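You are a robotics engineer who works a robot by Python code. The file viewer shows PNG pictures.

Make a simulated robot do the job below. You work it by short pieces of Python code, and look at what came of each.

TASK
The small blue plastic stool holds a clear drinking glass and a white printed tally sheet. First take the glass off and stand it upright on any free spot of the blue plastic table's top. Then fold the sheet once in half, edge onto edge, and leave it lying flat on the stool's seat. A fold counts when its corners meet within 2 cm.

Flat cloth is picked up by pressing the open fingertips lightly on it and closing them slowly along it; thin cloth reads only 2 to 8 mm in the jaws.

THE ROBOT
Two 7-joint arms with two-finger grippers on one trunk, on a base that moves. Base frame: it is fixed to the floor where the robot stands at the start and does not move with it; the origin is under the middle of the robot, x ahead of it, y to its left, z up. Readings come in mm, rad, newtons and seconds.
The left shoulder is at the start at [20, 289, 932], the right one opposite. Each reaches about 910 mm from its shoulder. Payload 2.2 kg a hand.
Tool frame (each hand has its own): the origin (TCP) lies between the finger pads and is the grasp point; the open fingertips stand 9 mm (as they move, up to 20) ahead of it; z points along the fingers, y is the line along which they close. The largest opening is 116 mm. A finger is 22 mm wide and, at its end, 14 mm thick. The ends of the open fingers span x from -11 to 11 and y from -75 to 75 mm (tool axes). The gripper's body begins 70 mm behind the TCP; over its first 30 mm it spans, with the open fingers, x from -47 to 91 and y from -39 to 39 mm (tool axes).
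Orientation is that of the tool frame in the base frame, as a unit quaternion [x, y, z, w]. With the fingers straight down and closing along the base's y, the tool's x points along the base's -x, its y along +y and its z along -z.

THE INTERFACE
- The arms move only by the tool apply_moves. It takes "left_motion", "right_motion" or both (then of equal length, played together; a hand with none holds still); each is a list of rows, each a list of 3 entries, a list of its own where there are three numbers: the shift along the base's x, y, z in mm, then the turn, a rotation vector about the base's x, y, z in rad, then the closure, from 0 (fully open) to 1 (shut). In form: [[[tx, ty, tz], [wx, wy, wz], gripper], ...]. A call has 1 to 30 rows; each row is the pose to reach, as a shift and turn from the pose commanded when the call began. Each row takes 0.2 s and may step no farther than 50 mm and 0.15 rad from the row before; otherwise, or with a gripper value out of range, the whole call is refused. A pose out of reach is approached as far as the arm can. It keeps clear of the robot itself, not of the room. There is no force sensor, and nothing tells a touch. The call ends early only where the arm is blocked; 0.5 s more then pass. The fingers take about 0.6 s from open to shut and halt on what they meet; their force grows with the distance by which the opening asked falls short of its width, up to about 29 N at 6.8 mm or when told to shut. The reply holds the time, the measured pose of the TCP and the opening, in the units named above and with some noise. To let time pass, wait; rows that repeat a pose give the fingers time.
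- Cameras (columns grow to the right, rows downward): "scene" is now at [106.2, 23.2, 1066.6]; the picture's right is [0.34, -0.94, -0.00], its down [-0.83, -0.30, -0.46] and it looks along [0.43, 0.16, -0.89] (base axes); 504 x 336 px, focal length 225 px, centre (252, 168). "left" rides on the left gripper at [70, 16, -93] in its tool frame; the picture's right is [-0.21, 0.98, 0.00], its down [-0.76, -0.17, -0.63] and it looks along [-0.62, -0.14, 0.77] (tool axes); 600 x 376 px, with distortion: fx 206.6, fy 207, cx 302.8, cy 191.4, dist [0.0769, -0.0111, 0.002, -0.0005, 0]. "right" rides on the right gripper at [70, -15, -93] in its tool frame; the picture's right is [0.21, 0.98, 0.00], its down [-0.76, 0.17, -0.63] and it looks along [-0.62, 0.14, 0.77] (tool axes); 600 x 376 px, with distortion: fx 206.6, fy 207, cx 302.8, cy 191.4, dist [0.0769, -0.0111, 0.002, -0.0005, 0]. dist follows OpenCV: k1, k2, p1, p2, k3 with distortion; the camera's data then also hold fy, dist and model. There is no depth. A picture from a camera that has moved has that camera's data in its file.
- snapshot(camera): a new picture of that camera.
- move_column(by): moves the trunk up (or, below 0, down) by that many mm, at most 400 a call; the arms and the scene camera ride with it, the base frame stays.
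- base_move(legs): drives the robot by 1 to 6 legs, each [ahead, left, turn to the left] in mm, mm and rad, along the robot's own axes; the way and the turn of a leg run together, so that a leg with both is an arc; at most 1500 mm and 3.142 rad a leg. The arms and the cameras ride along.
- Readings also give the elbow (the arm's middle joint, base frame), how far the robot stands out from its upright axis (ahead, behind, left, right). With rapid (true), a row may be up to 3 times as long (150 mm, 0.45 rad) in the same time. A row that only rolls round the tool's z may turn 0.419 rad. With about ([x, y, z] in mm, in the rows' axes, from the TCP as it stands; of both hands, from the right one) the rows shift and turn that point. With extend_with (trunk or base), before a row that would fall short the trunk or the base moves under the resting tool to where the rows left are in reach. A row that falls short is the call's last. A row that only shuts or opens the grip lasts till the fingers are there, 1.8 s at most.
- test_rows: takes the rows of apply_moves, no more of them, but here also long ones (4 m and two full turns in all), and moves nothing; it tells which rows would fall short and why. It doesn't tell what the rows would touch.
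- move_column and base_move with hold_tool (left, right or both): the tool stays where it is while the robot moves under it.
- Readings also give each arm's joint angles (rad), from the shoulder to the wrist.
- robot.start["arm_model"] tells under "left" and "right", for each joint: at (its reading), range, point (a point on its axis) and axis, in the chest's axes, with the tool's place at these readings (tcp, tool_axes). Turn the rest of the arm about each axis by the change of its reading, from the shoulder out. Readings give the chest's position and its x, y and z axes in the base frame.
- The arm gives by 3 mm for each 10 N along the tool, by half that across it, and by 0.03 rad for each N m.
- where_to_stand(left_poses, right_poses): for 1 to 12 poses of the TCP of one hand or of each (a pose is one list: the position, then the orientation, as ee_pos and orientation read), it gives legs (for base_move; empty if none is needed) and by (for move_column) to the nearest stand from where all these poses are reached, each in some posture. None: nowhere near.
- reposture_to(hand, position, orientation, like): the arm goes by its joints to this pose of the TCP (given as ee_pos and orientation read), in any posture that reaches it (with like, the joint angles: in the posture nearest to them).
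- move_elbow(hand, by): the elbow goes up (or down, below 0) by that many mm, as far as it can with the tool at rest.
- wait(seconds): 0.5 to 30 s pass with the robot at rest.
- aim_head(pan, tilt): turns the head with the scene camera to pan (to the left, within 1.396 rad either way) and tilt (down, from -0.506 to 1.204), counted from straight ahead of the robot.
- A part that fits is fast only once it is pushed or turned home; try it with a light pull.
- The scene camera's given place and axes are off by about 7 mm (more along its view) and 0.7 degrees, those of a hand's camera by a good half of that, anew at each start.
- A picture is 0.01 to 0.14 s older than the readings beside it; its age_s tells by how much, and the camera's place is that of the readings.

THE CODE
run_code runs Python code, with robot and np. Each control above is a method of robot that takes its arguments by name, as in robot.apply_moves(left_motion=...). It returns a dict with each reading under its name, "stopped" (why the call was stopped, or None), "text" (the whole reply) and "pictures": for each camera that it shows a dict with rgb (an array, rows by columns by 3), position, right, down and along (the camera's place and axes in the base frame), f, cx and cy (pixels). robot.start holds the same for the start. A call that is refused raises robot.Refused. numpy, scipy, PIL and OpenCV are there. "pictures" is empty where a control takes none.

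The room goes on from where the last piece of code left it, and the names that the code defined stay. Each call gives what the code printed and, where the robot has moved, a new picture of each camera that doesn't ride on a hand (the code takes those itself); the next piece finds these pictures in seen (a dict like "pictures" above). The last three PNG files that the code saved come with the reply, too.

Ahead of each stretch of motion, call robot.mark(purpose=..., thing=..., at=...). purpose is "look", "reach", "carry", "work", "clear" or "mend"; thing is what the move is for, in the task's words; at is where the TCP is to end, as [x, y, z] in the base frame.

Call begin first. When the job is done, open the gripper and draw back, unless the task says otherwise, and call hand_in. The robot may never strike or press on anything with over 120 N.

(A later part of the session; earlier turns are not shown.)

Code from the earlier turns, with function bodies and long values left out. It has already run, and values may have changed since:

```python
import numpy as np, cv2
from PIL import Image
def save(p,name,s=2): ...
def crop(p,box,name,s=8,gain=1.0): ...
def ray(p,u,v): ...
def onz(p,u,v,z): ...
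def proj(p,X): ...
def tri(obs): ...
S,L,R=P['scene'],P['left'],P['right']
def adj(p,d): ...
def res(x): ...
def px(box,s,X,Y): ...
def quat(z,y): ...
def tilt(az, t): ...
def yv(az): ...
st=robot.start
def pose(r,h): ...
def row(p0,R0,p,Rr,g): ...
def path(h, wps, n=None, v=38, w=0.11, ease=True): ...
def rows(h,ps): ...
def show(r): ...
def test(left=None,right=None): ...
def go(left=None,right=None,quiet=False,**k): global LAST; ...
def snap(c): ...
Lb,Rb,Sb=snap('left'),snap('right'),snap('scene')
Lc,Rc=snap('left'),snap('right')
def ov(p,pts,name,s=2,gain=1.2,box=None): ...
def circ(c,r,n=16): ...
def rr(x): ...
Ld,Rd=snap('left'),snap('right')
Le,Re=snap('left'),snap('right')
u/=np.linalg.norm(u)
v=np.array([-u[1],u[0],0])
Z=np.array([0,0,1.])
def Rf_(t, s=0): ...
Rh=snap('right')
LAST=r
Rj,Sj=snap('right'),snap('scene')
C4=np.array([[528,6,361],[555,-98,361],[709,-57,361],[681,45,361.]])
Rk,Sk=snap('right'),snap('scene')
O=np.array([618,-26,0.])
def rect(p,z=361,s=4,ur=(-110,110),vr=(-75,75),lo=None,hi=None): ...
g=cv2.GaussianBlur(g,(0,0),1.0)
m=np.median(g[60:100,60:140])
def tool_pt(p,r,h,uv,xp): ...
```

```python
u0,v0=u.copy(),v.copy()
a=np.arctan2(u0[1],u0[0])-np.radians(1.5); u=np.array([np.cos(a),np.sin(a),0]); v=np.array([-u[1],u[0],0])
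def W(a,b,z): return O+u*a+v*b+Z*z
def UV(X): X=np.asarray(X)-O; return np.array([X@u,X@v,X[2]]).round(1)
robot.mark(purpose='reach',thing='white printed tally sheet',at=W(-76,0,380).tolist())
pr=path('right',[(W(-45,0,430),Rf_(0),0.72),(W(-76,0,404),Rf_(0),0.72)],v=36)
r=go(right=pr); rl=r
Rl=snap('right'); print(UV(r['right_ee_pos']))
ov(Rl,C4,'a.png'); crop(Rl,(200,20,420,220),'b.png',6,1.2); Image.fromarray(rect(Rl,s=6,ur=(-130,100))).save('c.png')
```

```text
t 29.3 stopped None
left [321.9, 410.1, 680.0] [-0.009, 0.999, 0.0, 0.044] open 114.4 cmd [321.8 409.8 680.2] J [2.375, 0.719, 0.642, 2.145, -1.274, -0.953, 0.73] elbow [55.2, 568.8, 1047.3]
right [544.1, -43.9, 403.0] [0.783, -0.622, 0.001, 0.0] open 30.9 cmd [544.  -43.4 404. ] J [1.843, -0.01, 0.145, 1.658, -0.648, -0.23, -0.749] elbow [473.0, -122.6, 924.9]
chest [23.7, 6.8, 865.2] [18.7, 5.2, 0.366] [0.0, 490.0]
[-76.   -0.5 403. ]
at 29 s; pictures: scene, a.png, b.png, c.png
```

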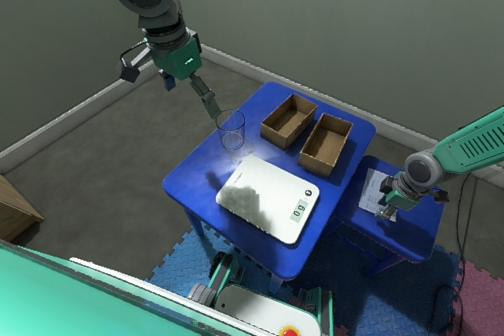

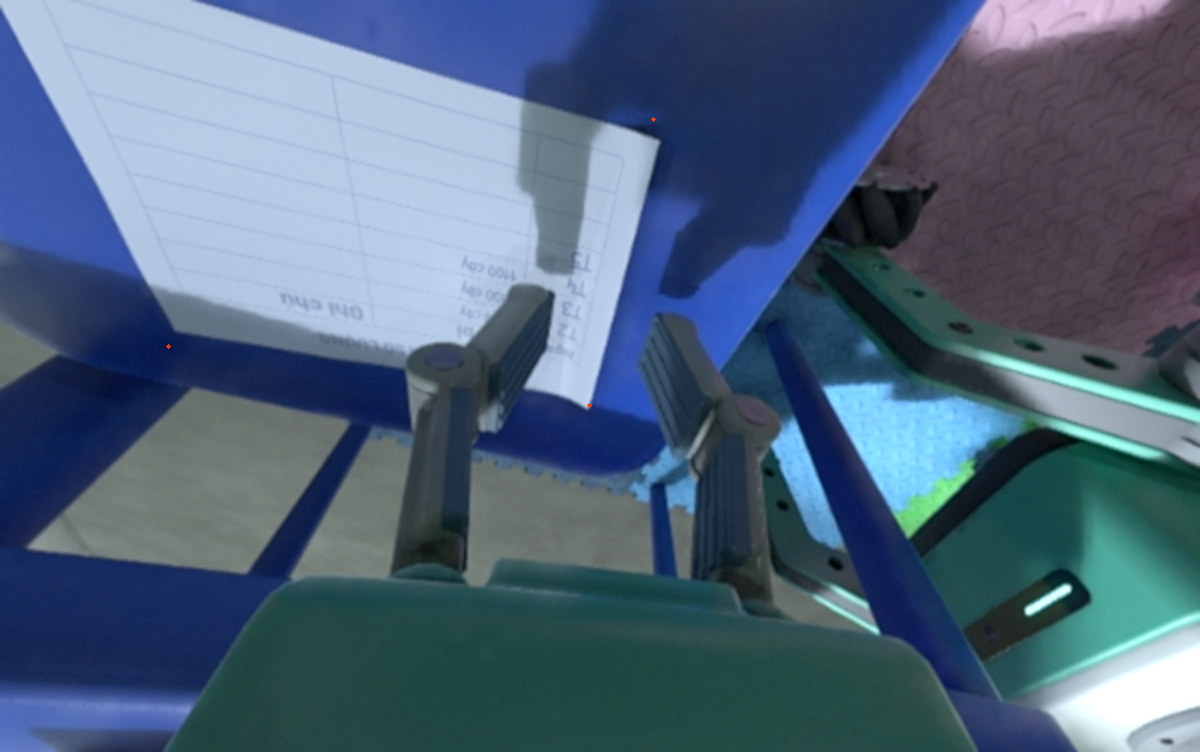

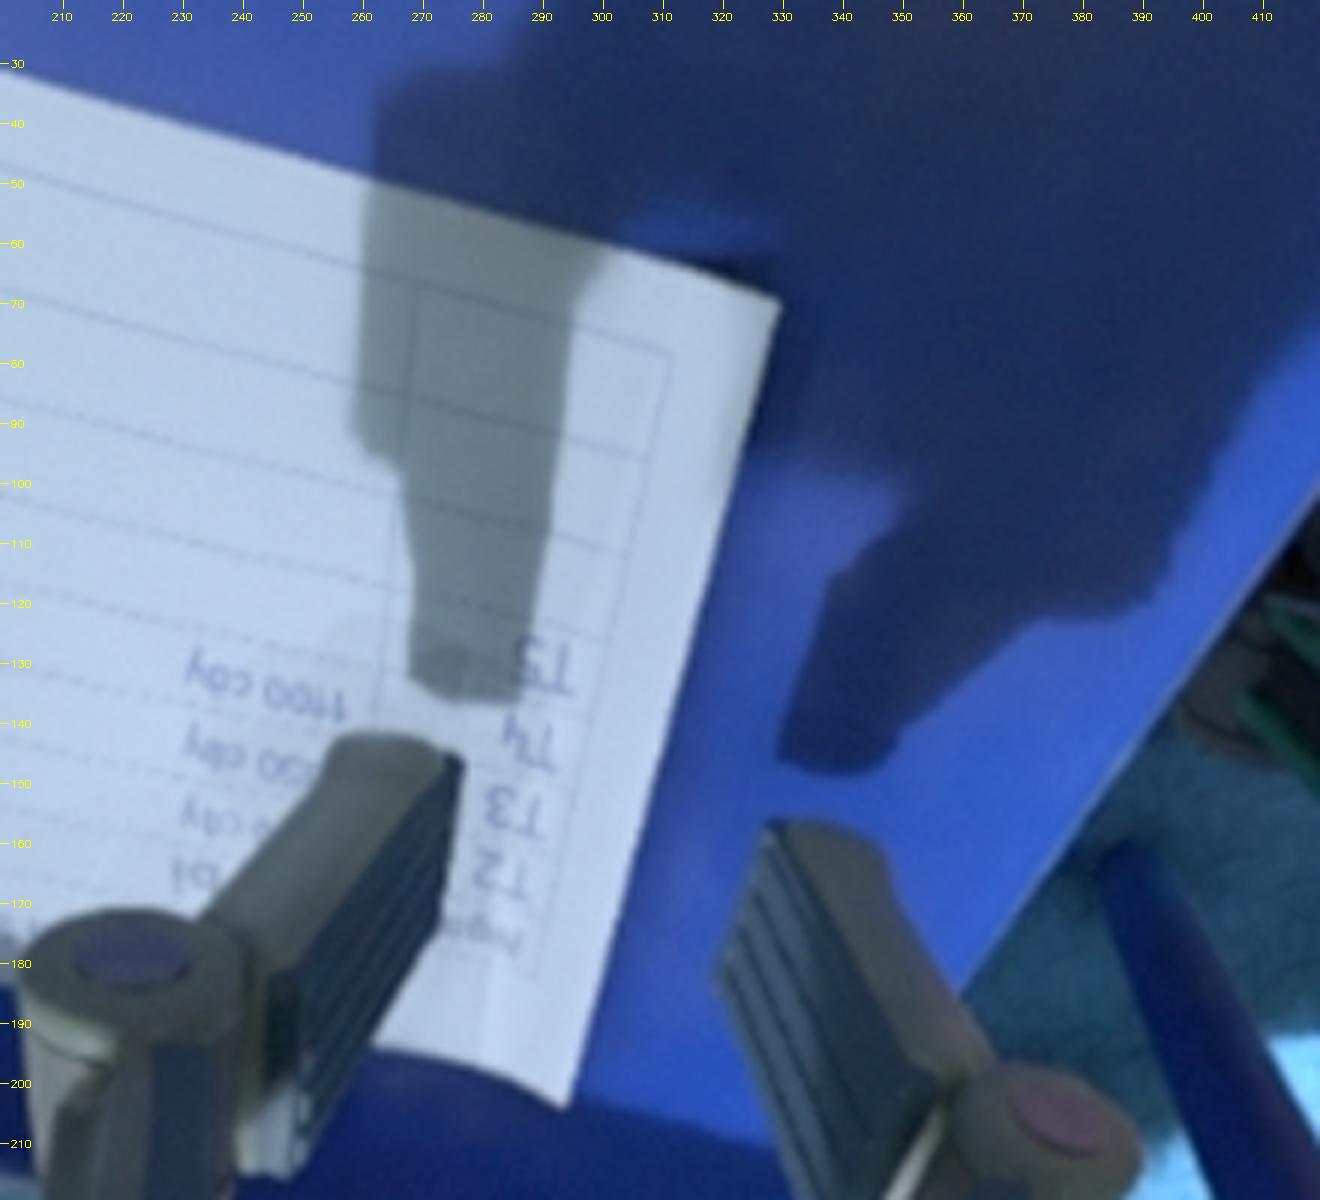

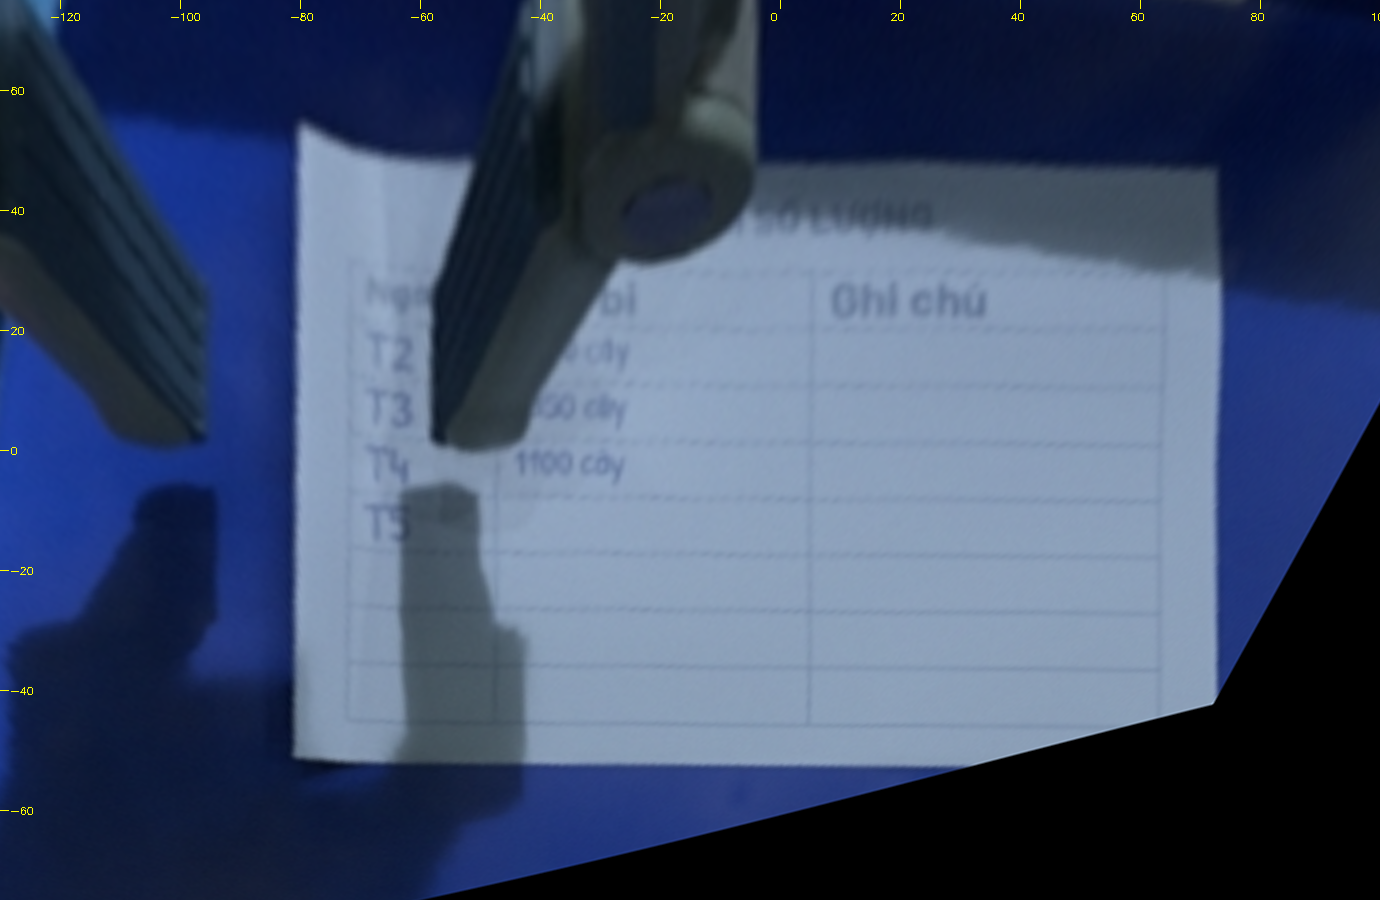

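```python
# match rectified pictures of the flat print by ECC to get dense correspondences
def grey(p,z=361,s=3,ur=(-75,85),vr=(-62,58)):
    U,V=np.meshgrid(np.arange(ur[0],ur[1],1/s),np.arange(vr[1],vr[0],-1/s))
    X=O+U[...,None]*u+V[...,None]*v+Z*z
    m=proj(p,X.reshape(-1,3)).T.reshape(*U.shape,2).astype(np.float32)
    return cv2.remap(np.asarray(p['rgb']).astype(np.uint8),m[...,0],m[...,1],cv2.INTER_CUBIC)
a=rect(Rk,s=6,ur=(-100,100),vr=(-65,65),lo=90,hi=200); b=rect(Rl,s=6,ur=(-100,100),vr=(-65,65),lo=90,hi=200)
Image.fromarray(a).save('a.png'); Image.fromarray(b).save('b.png')
```

```text
at 29 s; pictures: a.png, b.png
```

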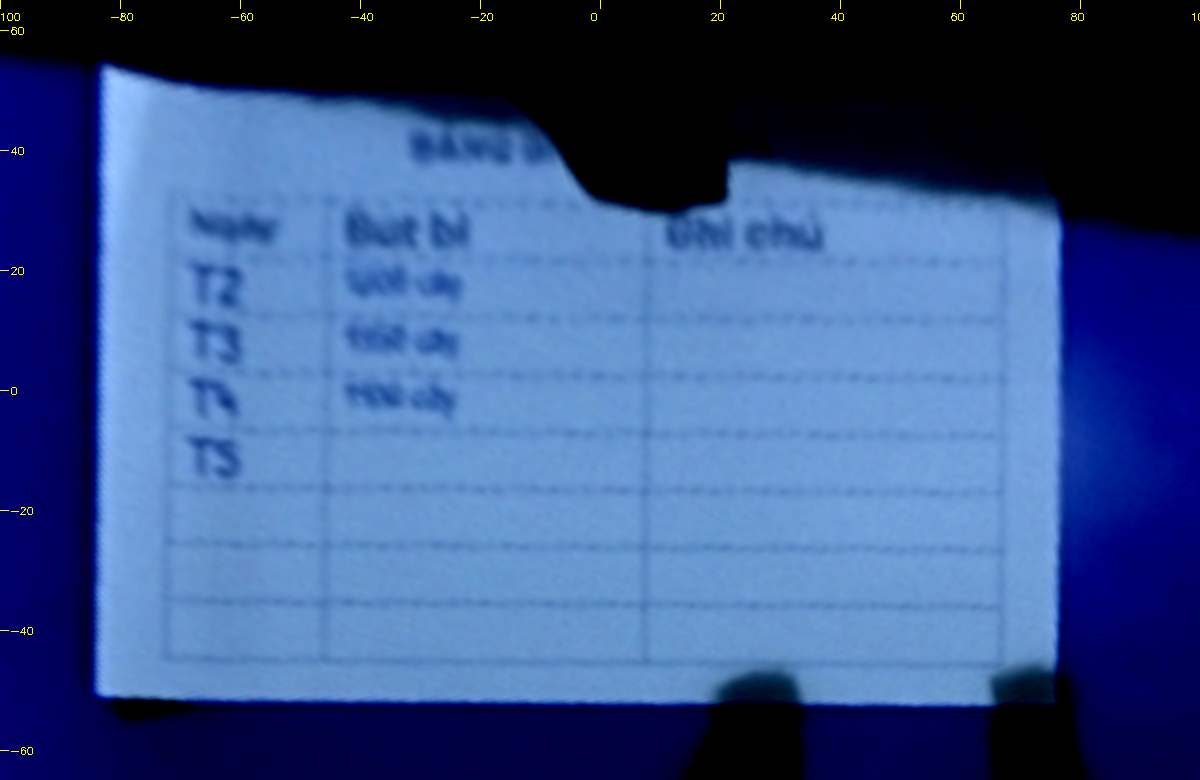

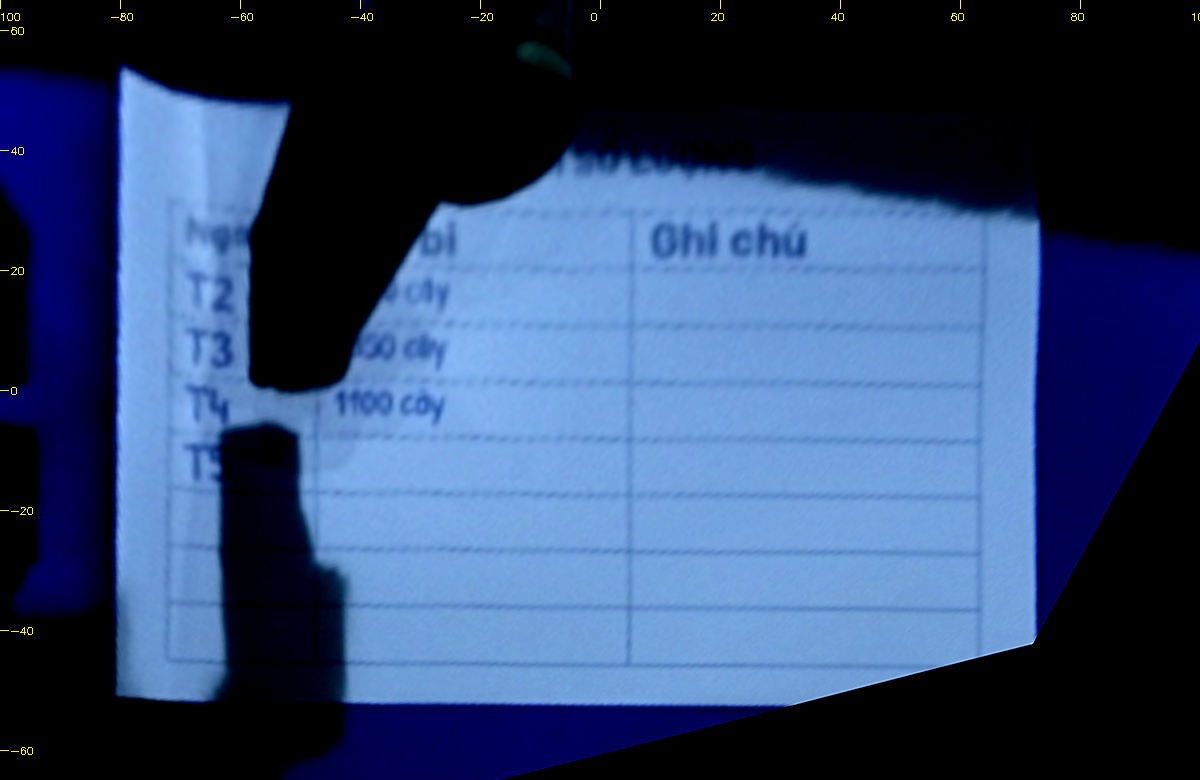

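```python
def rp(p,X,Y,s=6,u0_=-100,v1=65,z=361): return proj(p,W(u0_+X/s,v1-Y/s,z))
A=[(325,659),(646,661),(1002,664),(648,262),(1005,266),(327,430),(647,433),(1003,436),(96,696),(101,64)]
B=[(315,661),(629,663),(978,666),(632,268),(984,270),(318,437),(631,439),(981,441),(117,697),(121,66)]
for a,b in zip(A,B):
    X,e=tri([(Rk,*rp(Rk,*a)),(Rl,*rp(Rl,*b))]); print(UV(X),e)
```

```text
[-47.3 -44.6 358.6] [0.1, 0.1]
[  6.5 -44.8 357.5] [0.1, 0.1]
[ 66.9 -45.3 356.8] [0.1, 0.1]
[  7.   22.7 357.7] [0.1, 0.1]
[ 67.3  22.3 357.3] [0.0, 0.0]
[-46.8  -6.3 358.5] [0.4, 0.4]
[  6.8  -6.3 357.7] [0.3, 0.3]
[ 67.1  -6.6 357.1] [0.1, 0.1]
[-79.8 -51.7 366.2] [0.2, 0.2]
[-79.6  51.2 364.9] [0.6, 0.6]
at 29 s; pictures: none, as the robot has not moved
```

```python
robot.mark(purpose='reach',thing='white printed tally sheet',at=W(-73,0,378).tolist())
r=go(right=[(W(-74.5,0,395),Rf_(0),.72),(W(-73,0,386),Rf_(0),.72),(W(-73,0,381),Rf_(0),.72),(W(-73,0,378),Rf_(0),.72)])
print(UV(r['right_ee_pos']))
Rm=snap('right'); crop(Rm,(200,60,400,240),'b.png',6,1.2)
```

```text
t 30.5 stopped None
left [321.6, 410.2, 680.2] [-0.009, 0.999, 0.0, 0.044] open 114.4 cmd [321.8 409.8 680.2] J [2.374, 0.719, 0.642, 2.145, -1.274, -0.951, 0.73] elbow [55.2, 568.8, 1047.3]
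right [548.3, -42.9, 379.9] [0.783, -0.622, 0.002, -0.002] open 31.2 cmd [546.9 -42.8 378. ] J [1.778, -0.012, 0.138, 1.597, -0.651, -0.22, -0.754] elbow [479.5, -118.3, 903.8]
chest [21.4, 5.9, 866.6] [18.8, 5.2, 0.366] [0.0, 490.0]
[-71.7  -0.4 379.9]
at 30 s; pictures: scene, b.png
```

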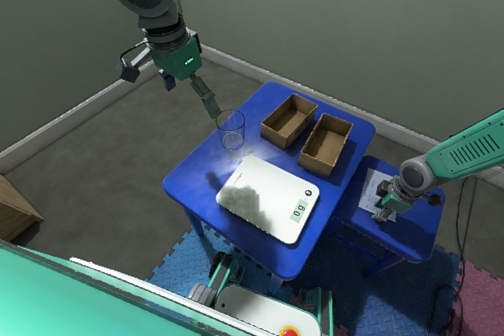

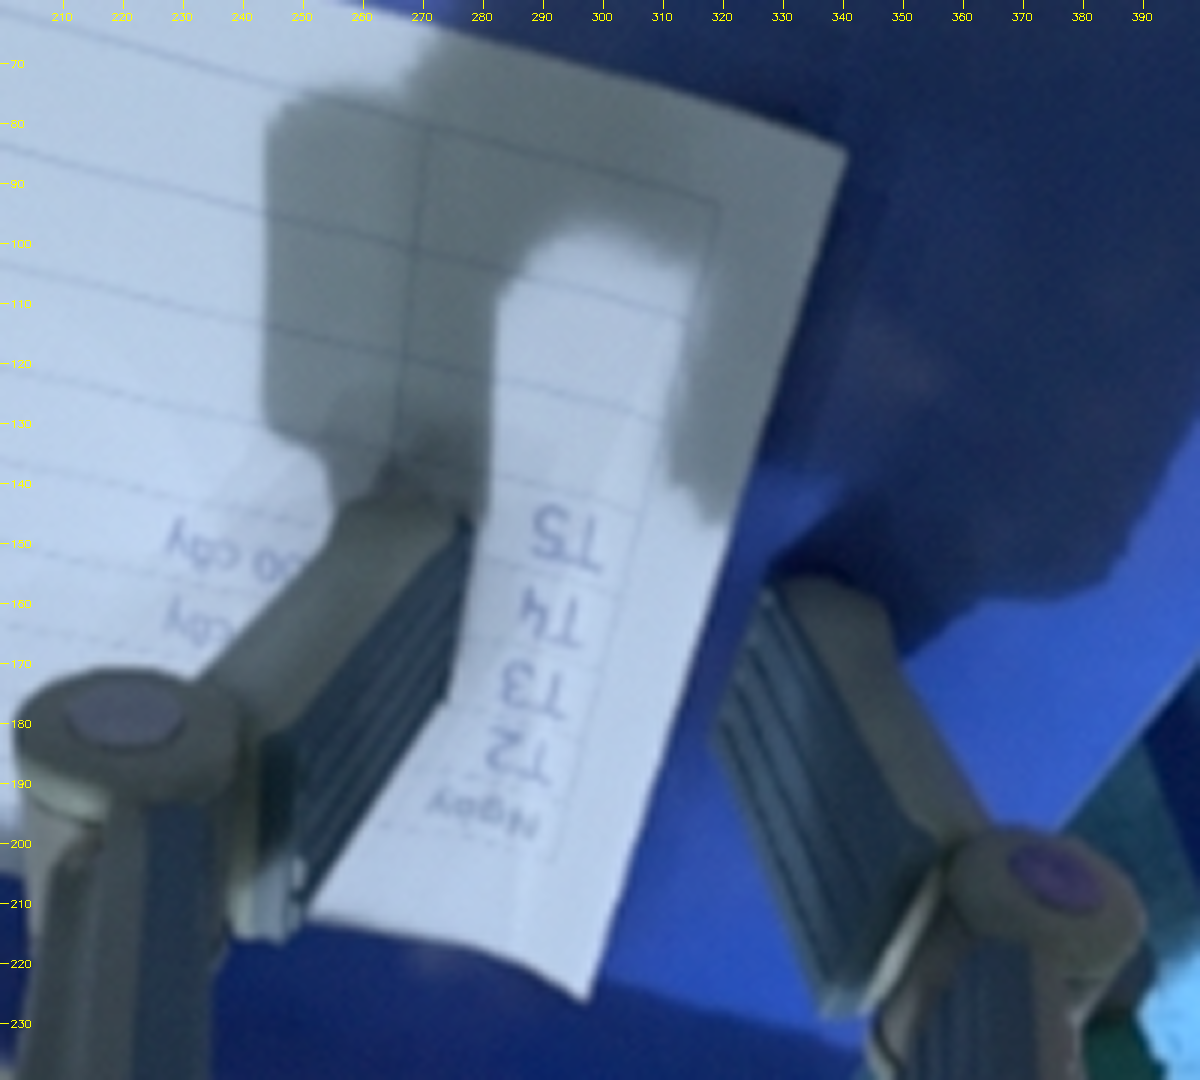

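```python
robot.mark(purpose='work',thing='white printed tally sheet',at=W(-73,0,379).tolist())
Pp=W(-73,0,379)
r=go(right=[(Pp,Rf_(0),g) for g in (0.755,0.79,0.825,0.86,0.885)])
print(UV(r['right_ee_pos']))
Rn=snap('right'); crop(Rn,(200,60,400,240),'b.png',6,1.2); ov(Rn,[],'a.png')
```

```text
t 32.8 stopped None
left [321.7, 410.1, 680.1] [-0.009, 0.999, 0.0, 0.044] open 114.4 cmd [321.8 409.8 680.2] J [2.374, 0.719, 0.642, 2.145, -1.274, -0.953, 0.73] elbow [55.2, 568.8, 1047.3]
right [547.8, -43.1, 380.0] [0.784, -0.621, 0.004, -0.003] open 11.5 cmd [546.9 -42.8 379. ] J [1.78, -0.017, 0.133, 1.6, -0.651, -0.213, -0.75] elbow [474.3, -117.1, 903.3]
chest [21.5, 5.9, 866.5] [18.7, 5.2, 0.366] [0.0, 490.0]
[-72.3  -0.5 380. ]
at 33 s; pictures: scene, b.png, a.png
```

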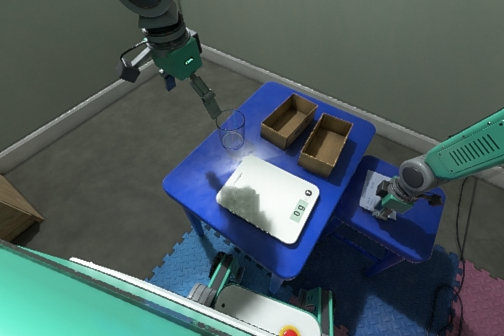

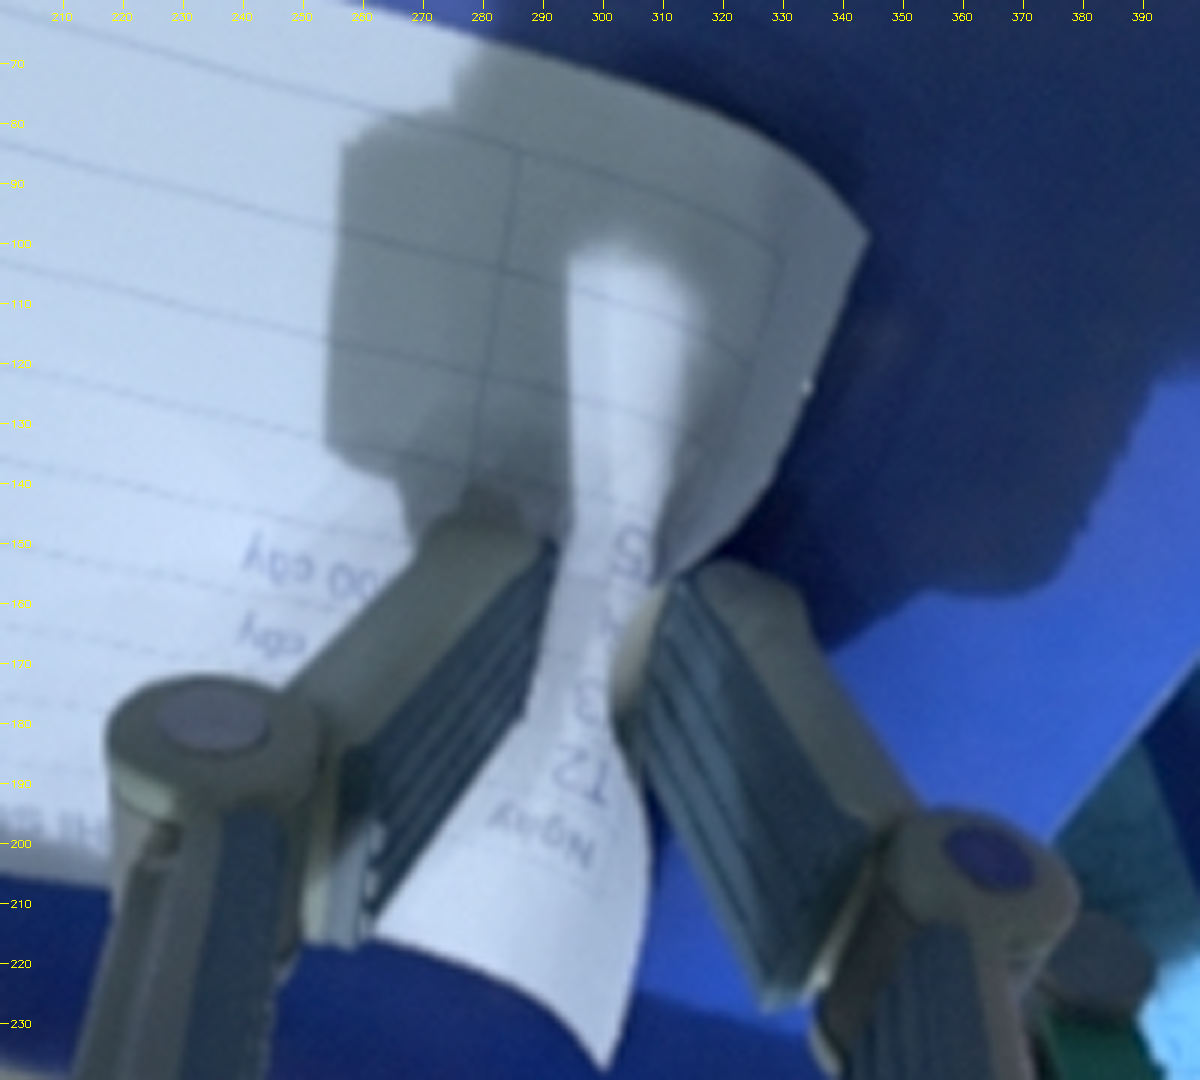

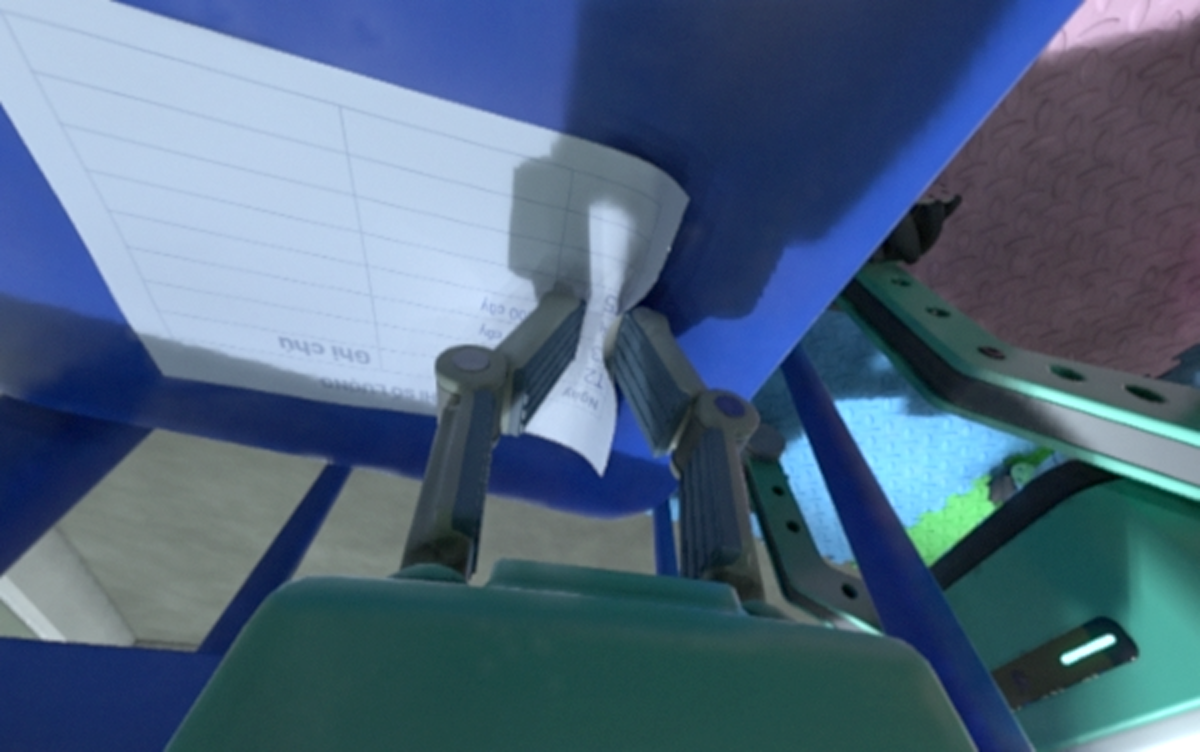

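```python
def snapn(c,n=4):
    ps=[snap(c) for _ in range(n)]; q=dict(ps[-1]); q['rgb']=np.mean([np.asarray(p['rgb'],float) for p in ps],0); 
    for k in('position','right','down','along'): q[k]=np.mean([p[k] for p in ps],0)
    return q
Rn=snapn('right'); crop(Rn,(270,125,345,215),'a.png',13,1.3)
Ln=snapn('left'); Sn=snapn('scene'); crop(Sn,(345,155,425,235),'b.png',12,1.3); ov(Ln,[],'c.png')
```

```text
at 33 s; pictures: a.png, b.png, c.png
```

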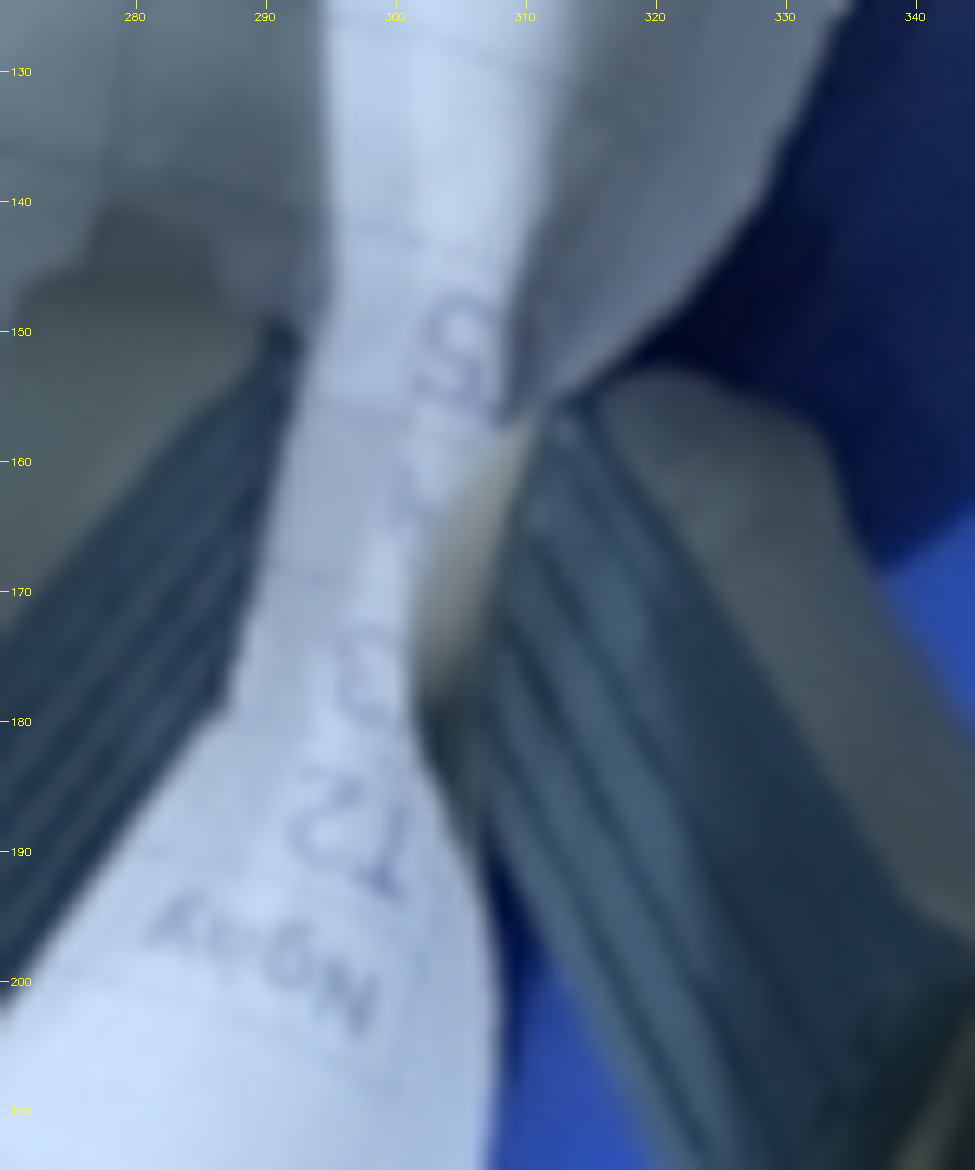

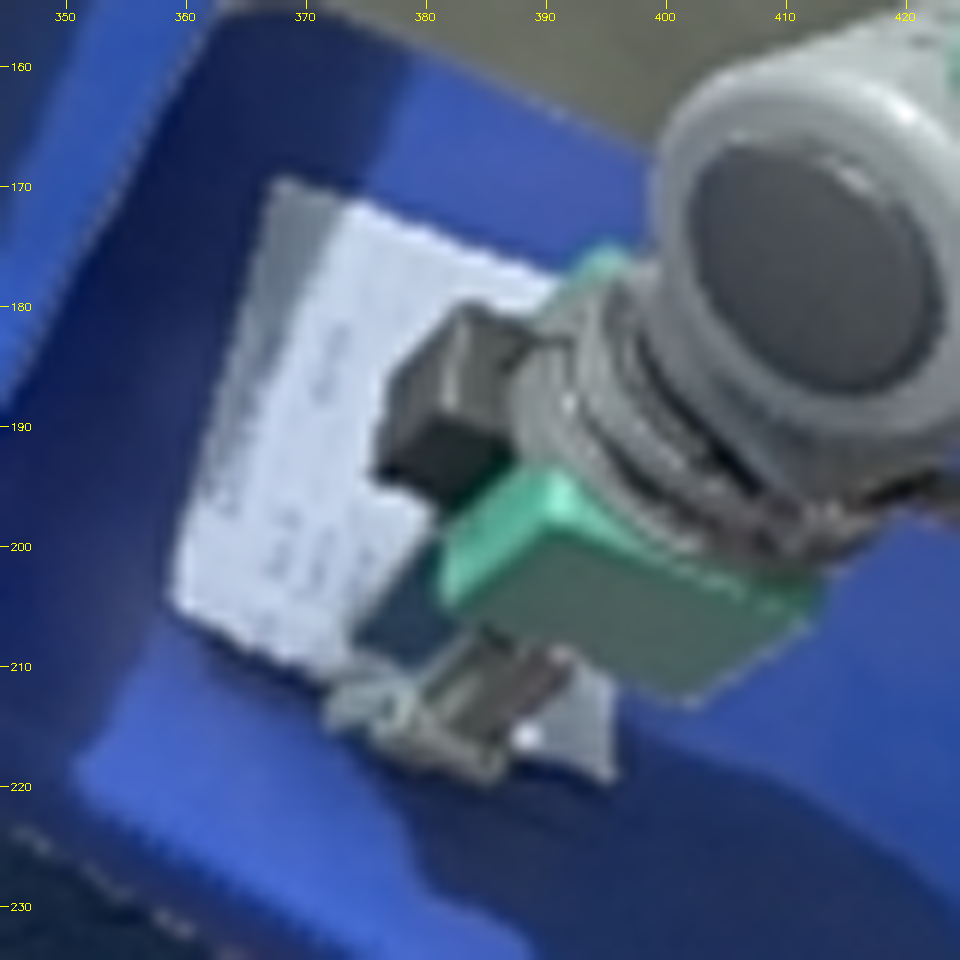

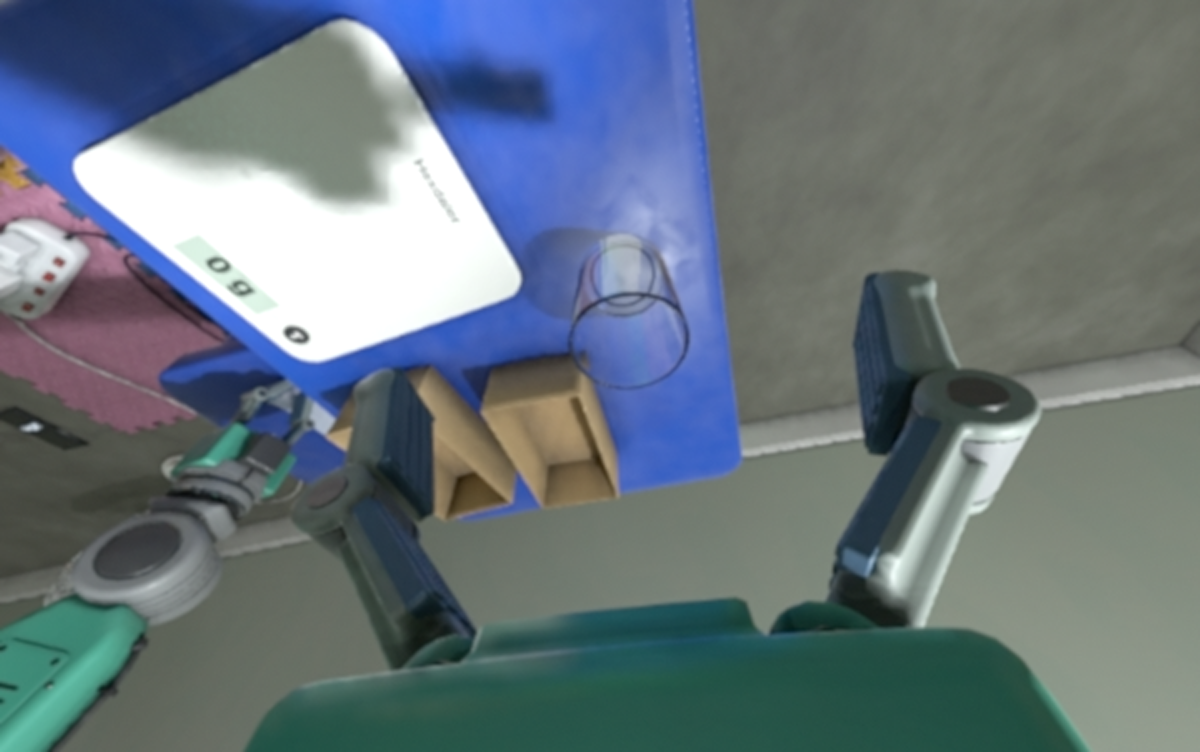

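```python
r=go(right=[(Pp,Rf_(0),0.925),(Pp,Rf_(0),0.96),(Pp,Rf_(0),1.0)],quiet=True); print(r['right_opening'],UV(r['right_ee_pos']))
Ro=snapn('right',2); crop(Ro,(200,60,400,240),'a.png',5,1.2)
robot.mark(purpose='work',thing='white printed tally sheet',at=W(-62,0,412).tolist())
r=go(right=[(W(-73,0,385),Rf_(0),1),(W(-70,0,396),Rf_(0),1),(W(-66,0,406),Rf_(0),1),(W(-63,0,412),Rf_(0),1)])
Rp=snapn('right',2); ov(Rp,[],'b.png'); Sp=snapn('scene'); crop(Sp,(345,155,425,235),'c.png',12,1.3)
```

```text
1.2 [-73.5  -0.9 380.8]
t 36.1 stopped None
left [321.9, 410.1, 680.1] [-0.009, 0.999, 0.0, 0.044] open 114.4 cmd [321.8 409.8 680.2] J [2.375, 0.719, 0.642, 2.145, -1.274, -0.953, 0.73] elbow [55.2, 568.8, 1047.3]
right [556.2, -40.9, 411.7] [0.784, -0.621, 0.002, 0.0] open 1.2 cmd [556.7 -40.5 412. ] J [1.852, 0.016, 0.162, 1.632, -0.649, -0.271, -0.775] elbow [478.0, -129.7, 926.4]
chest [23.2, 6.3, 866.9] [18.7, 5.2, 0.366] [0.0, 490.0]
at 37 s; pictures: scene, a.png, b.png, c.png
```

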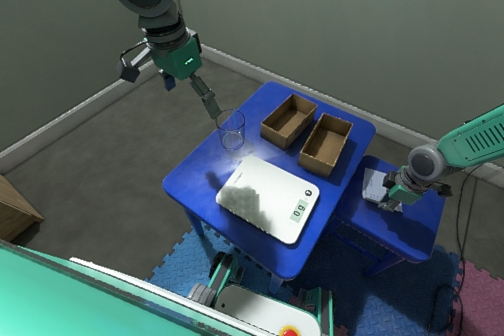

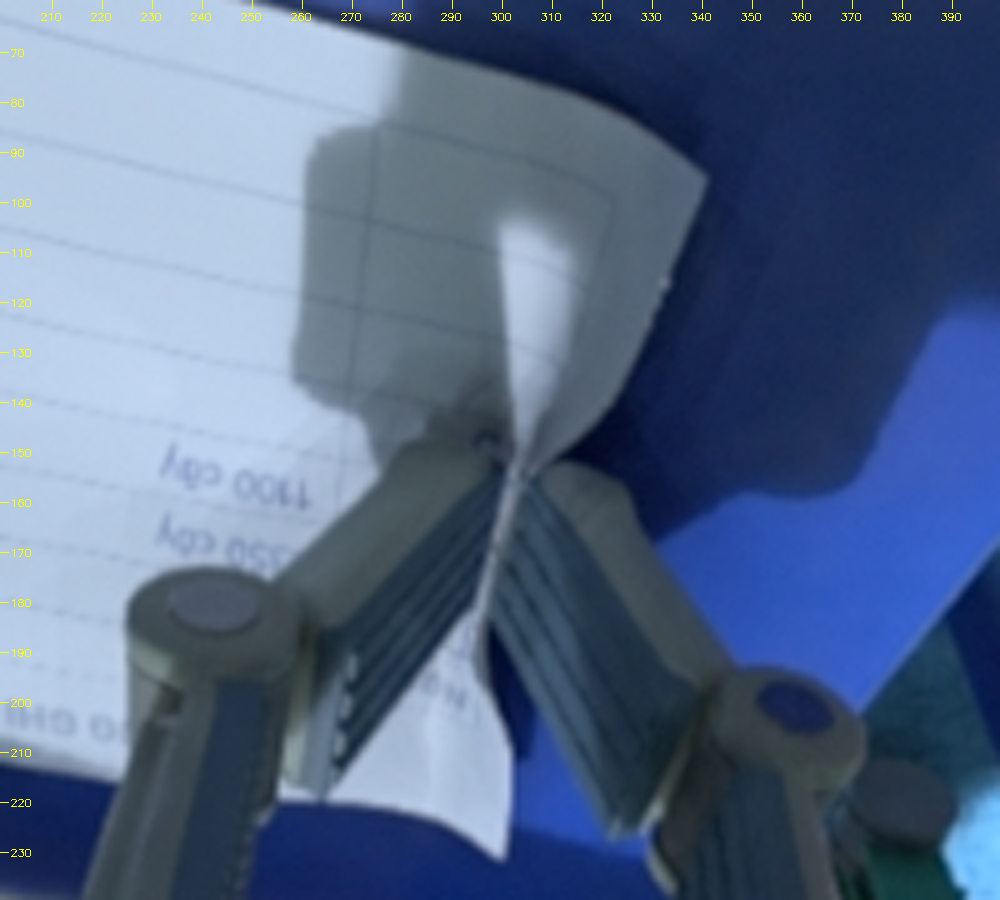

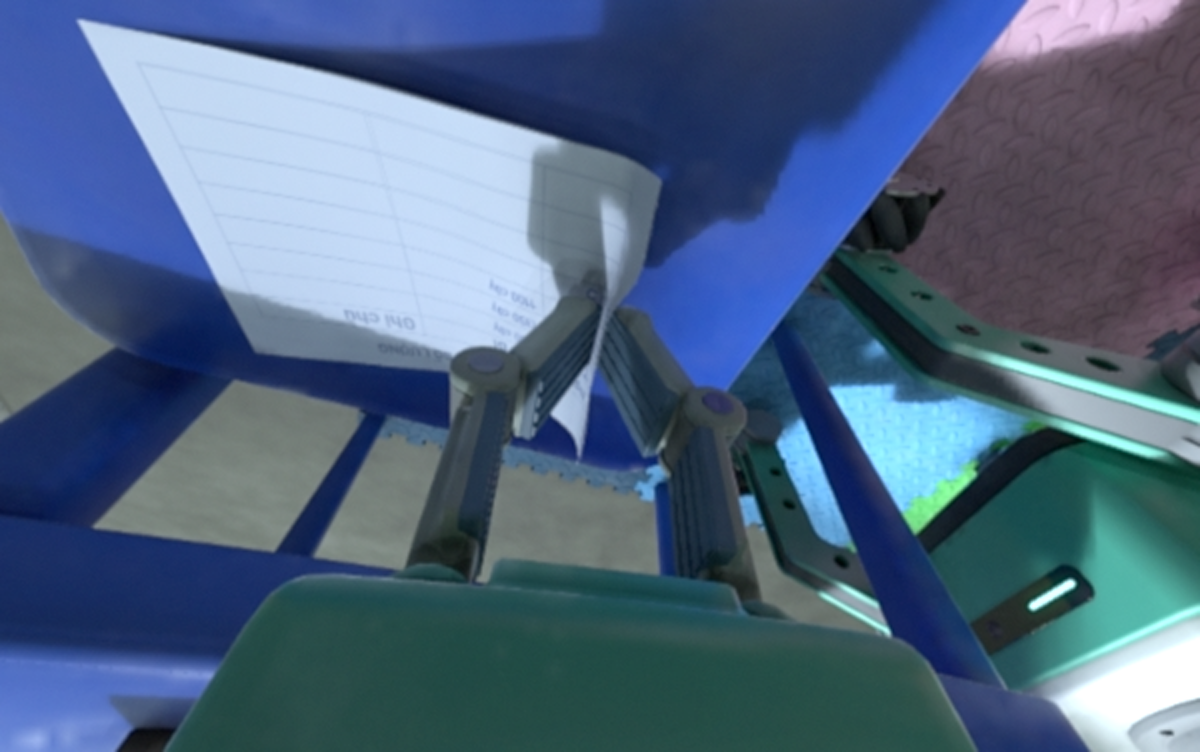

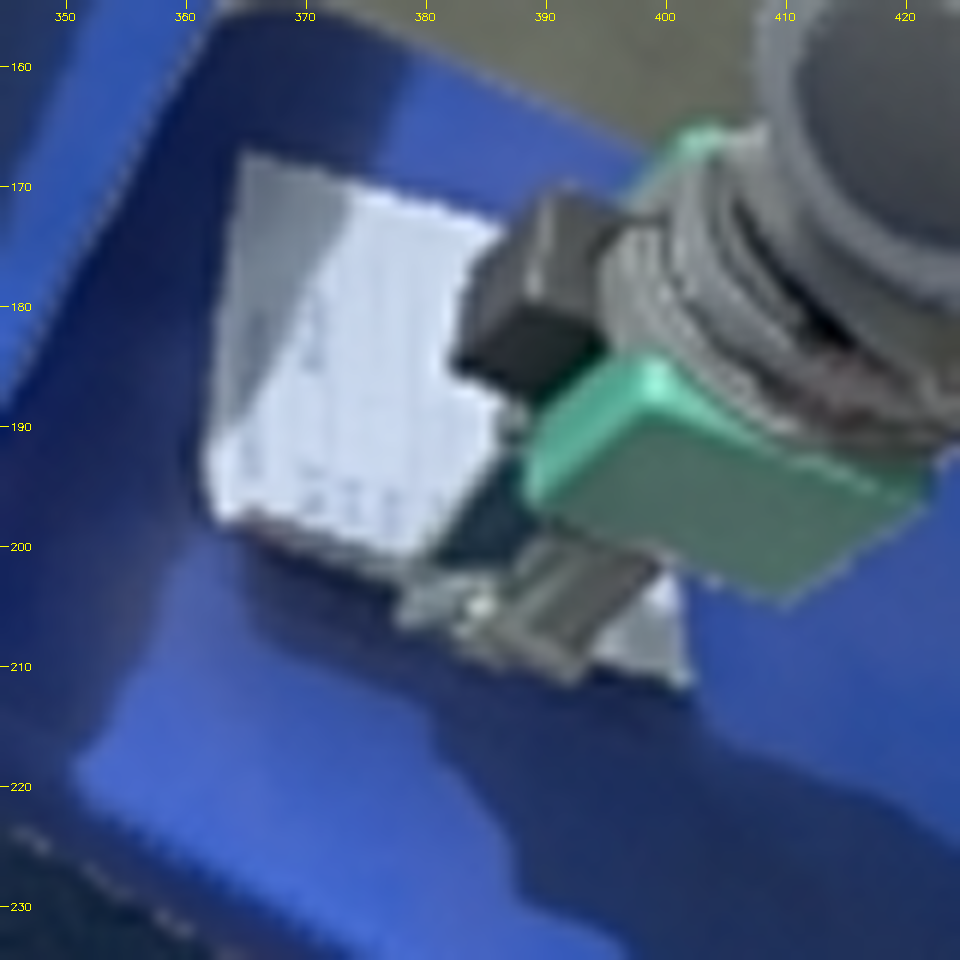

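```python
a=onz(Rp,*px((0,0),2,78,19),358); b=onz(Rp,*px((0,0),2,256,352),358); print(UV(a),UV(b),np.linalg.norm(a-b),np.degrees(np.arctan2(*(UV(a)-UV(b))[[0,1]]*[1,-1])))
Image.fromarray(rect(Rp,z=358,s=5,ur=(-130,110),vr=(-90,100))).save('a.png')
crop(Rp,(250,60,360,250),'b.png',6,1.3)
# table edge from the right hand's pictures
for q in [(255,490),(500,520),(1175,690)]: print(onz(Rk,*px((0,0),2,*q),460).round())
for q in [(470,5),(435,270),(465,335),(830,425),(1195,105)]: print('seat',onz(Rk,*px((0,0),2,*q),356).round())
for q in [(980,5),(720,370),(640,470)]: print('seat',onz(Rl,*px((0,0),2,*q),356).round())
for q in [(425,150),(575,0),(700,0),(765,225),(570,325)]: print('seat',onz(Rj,*px((0,0),2,*q),356).round())
crop(Sk,(380,70,504,180),'c.png',9,1.1)
```

```text
[ 81.2 -40.9 358. ] [ 71.   61.3 358. ] 102.79639301437042 5.699491455888318
[760.  96. 460.]
[675.  78. 460.]
[252.  49. 460.]
seat [751. -62. 356.]
seat [742.  42. 356.]
seat [719.  74. 356.]
seat [480.  32. 356.]
seat [ 492. -156.  356.]
seat [ 494. -149.  356.]
seat [484. -32. 356.]
seat [484.  41. 356.]
seat [ 744. -181.  356.]
seat [ 570. -206.  356.]
seat [ 490. -166.  356.]
seat [478.  25. 356.]
seat [730.  56. 356.]
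at 37 s; pictures: a.png, b.png, c.png
```

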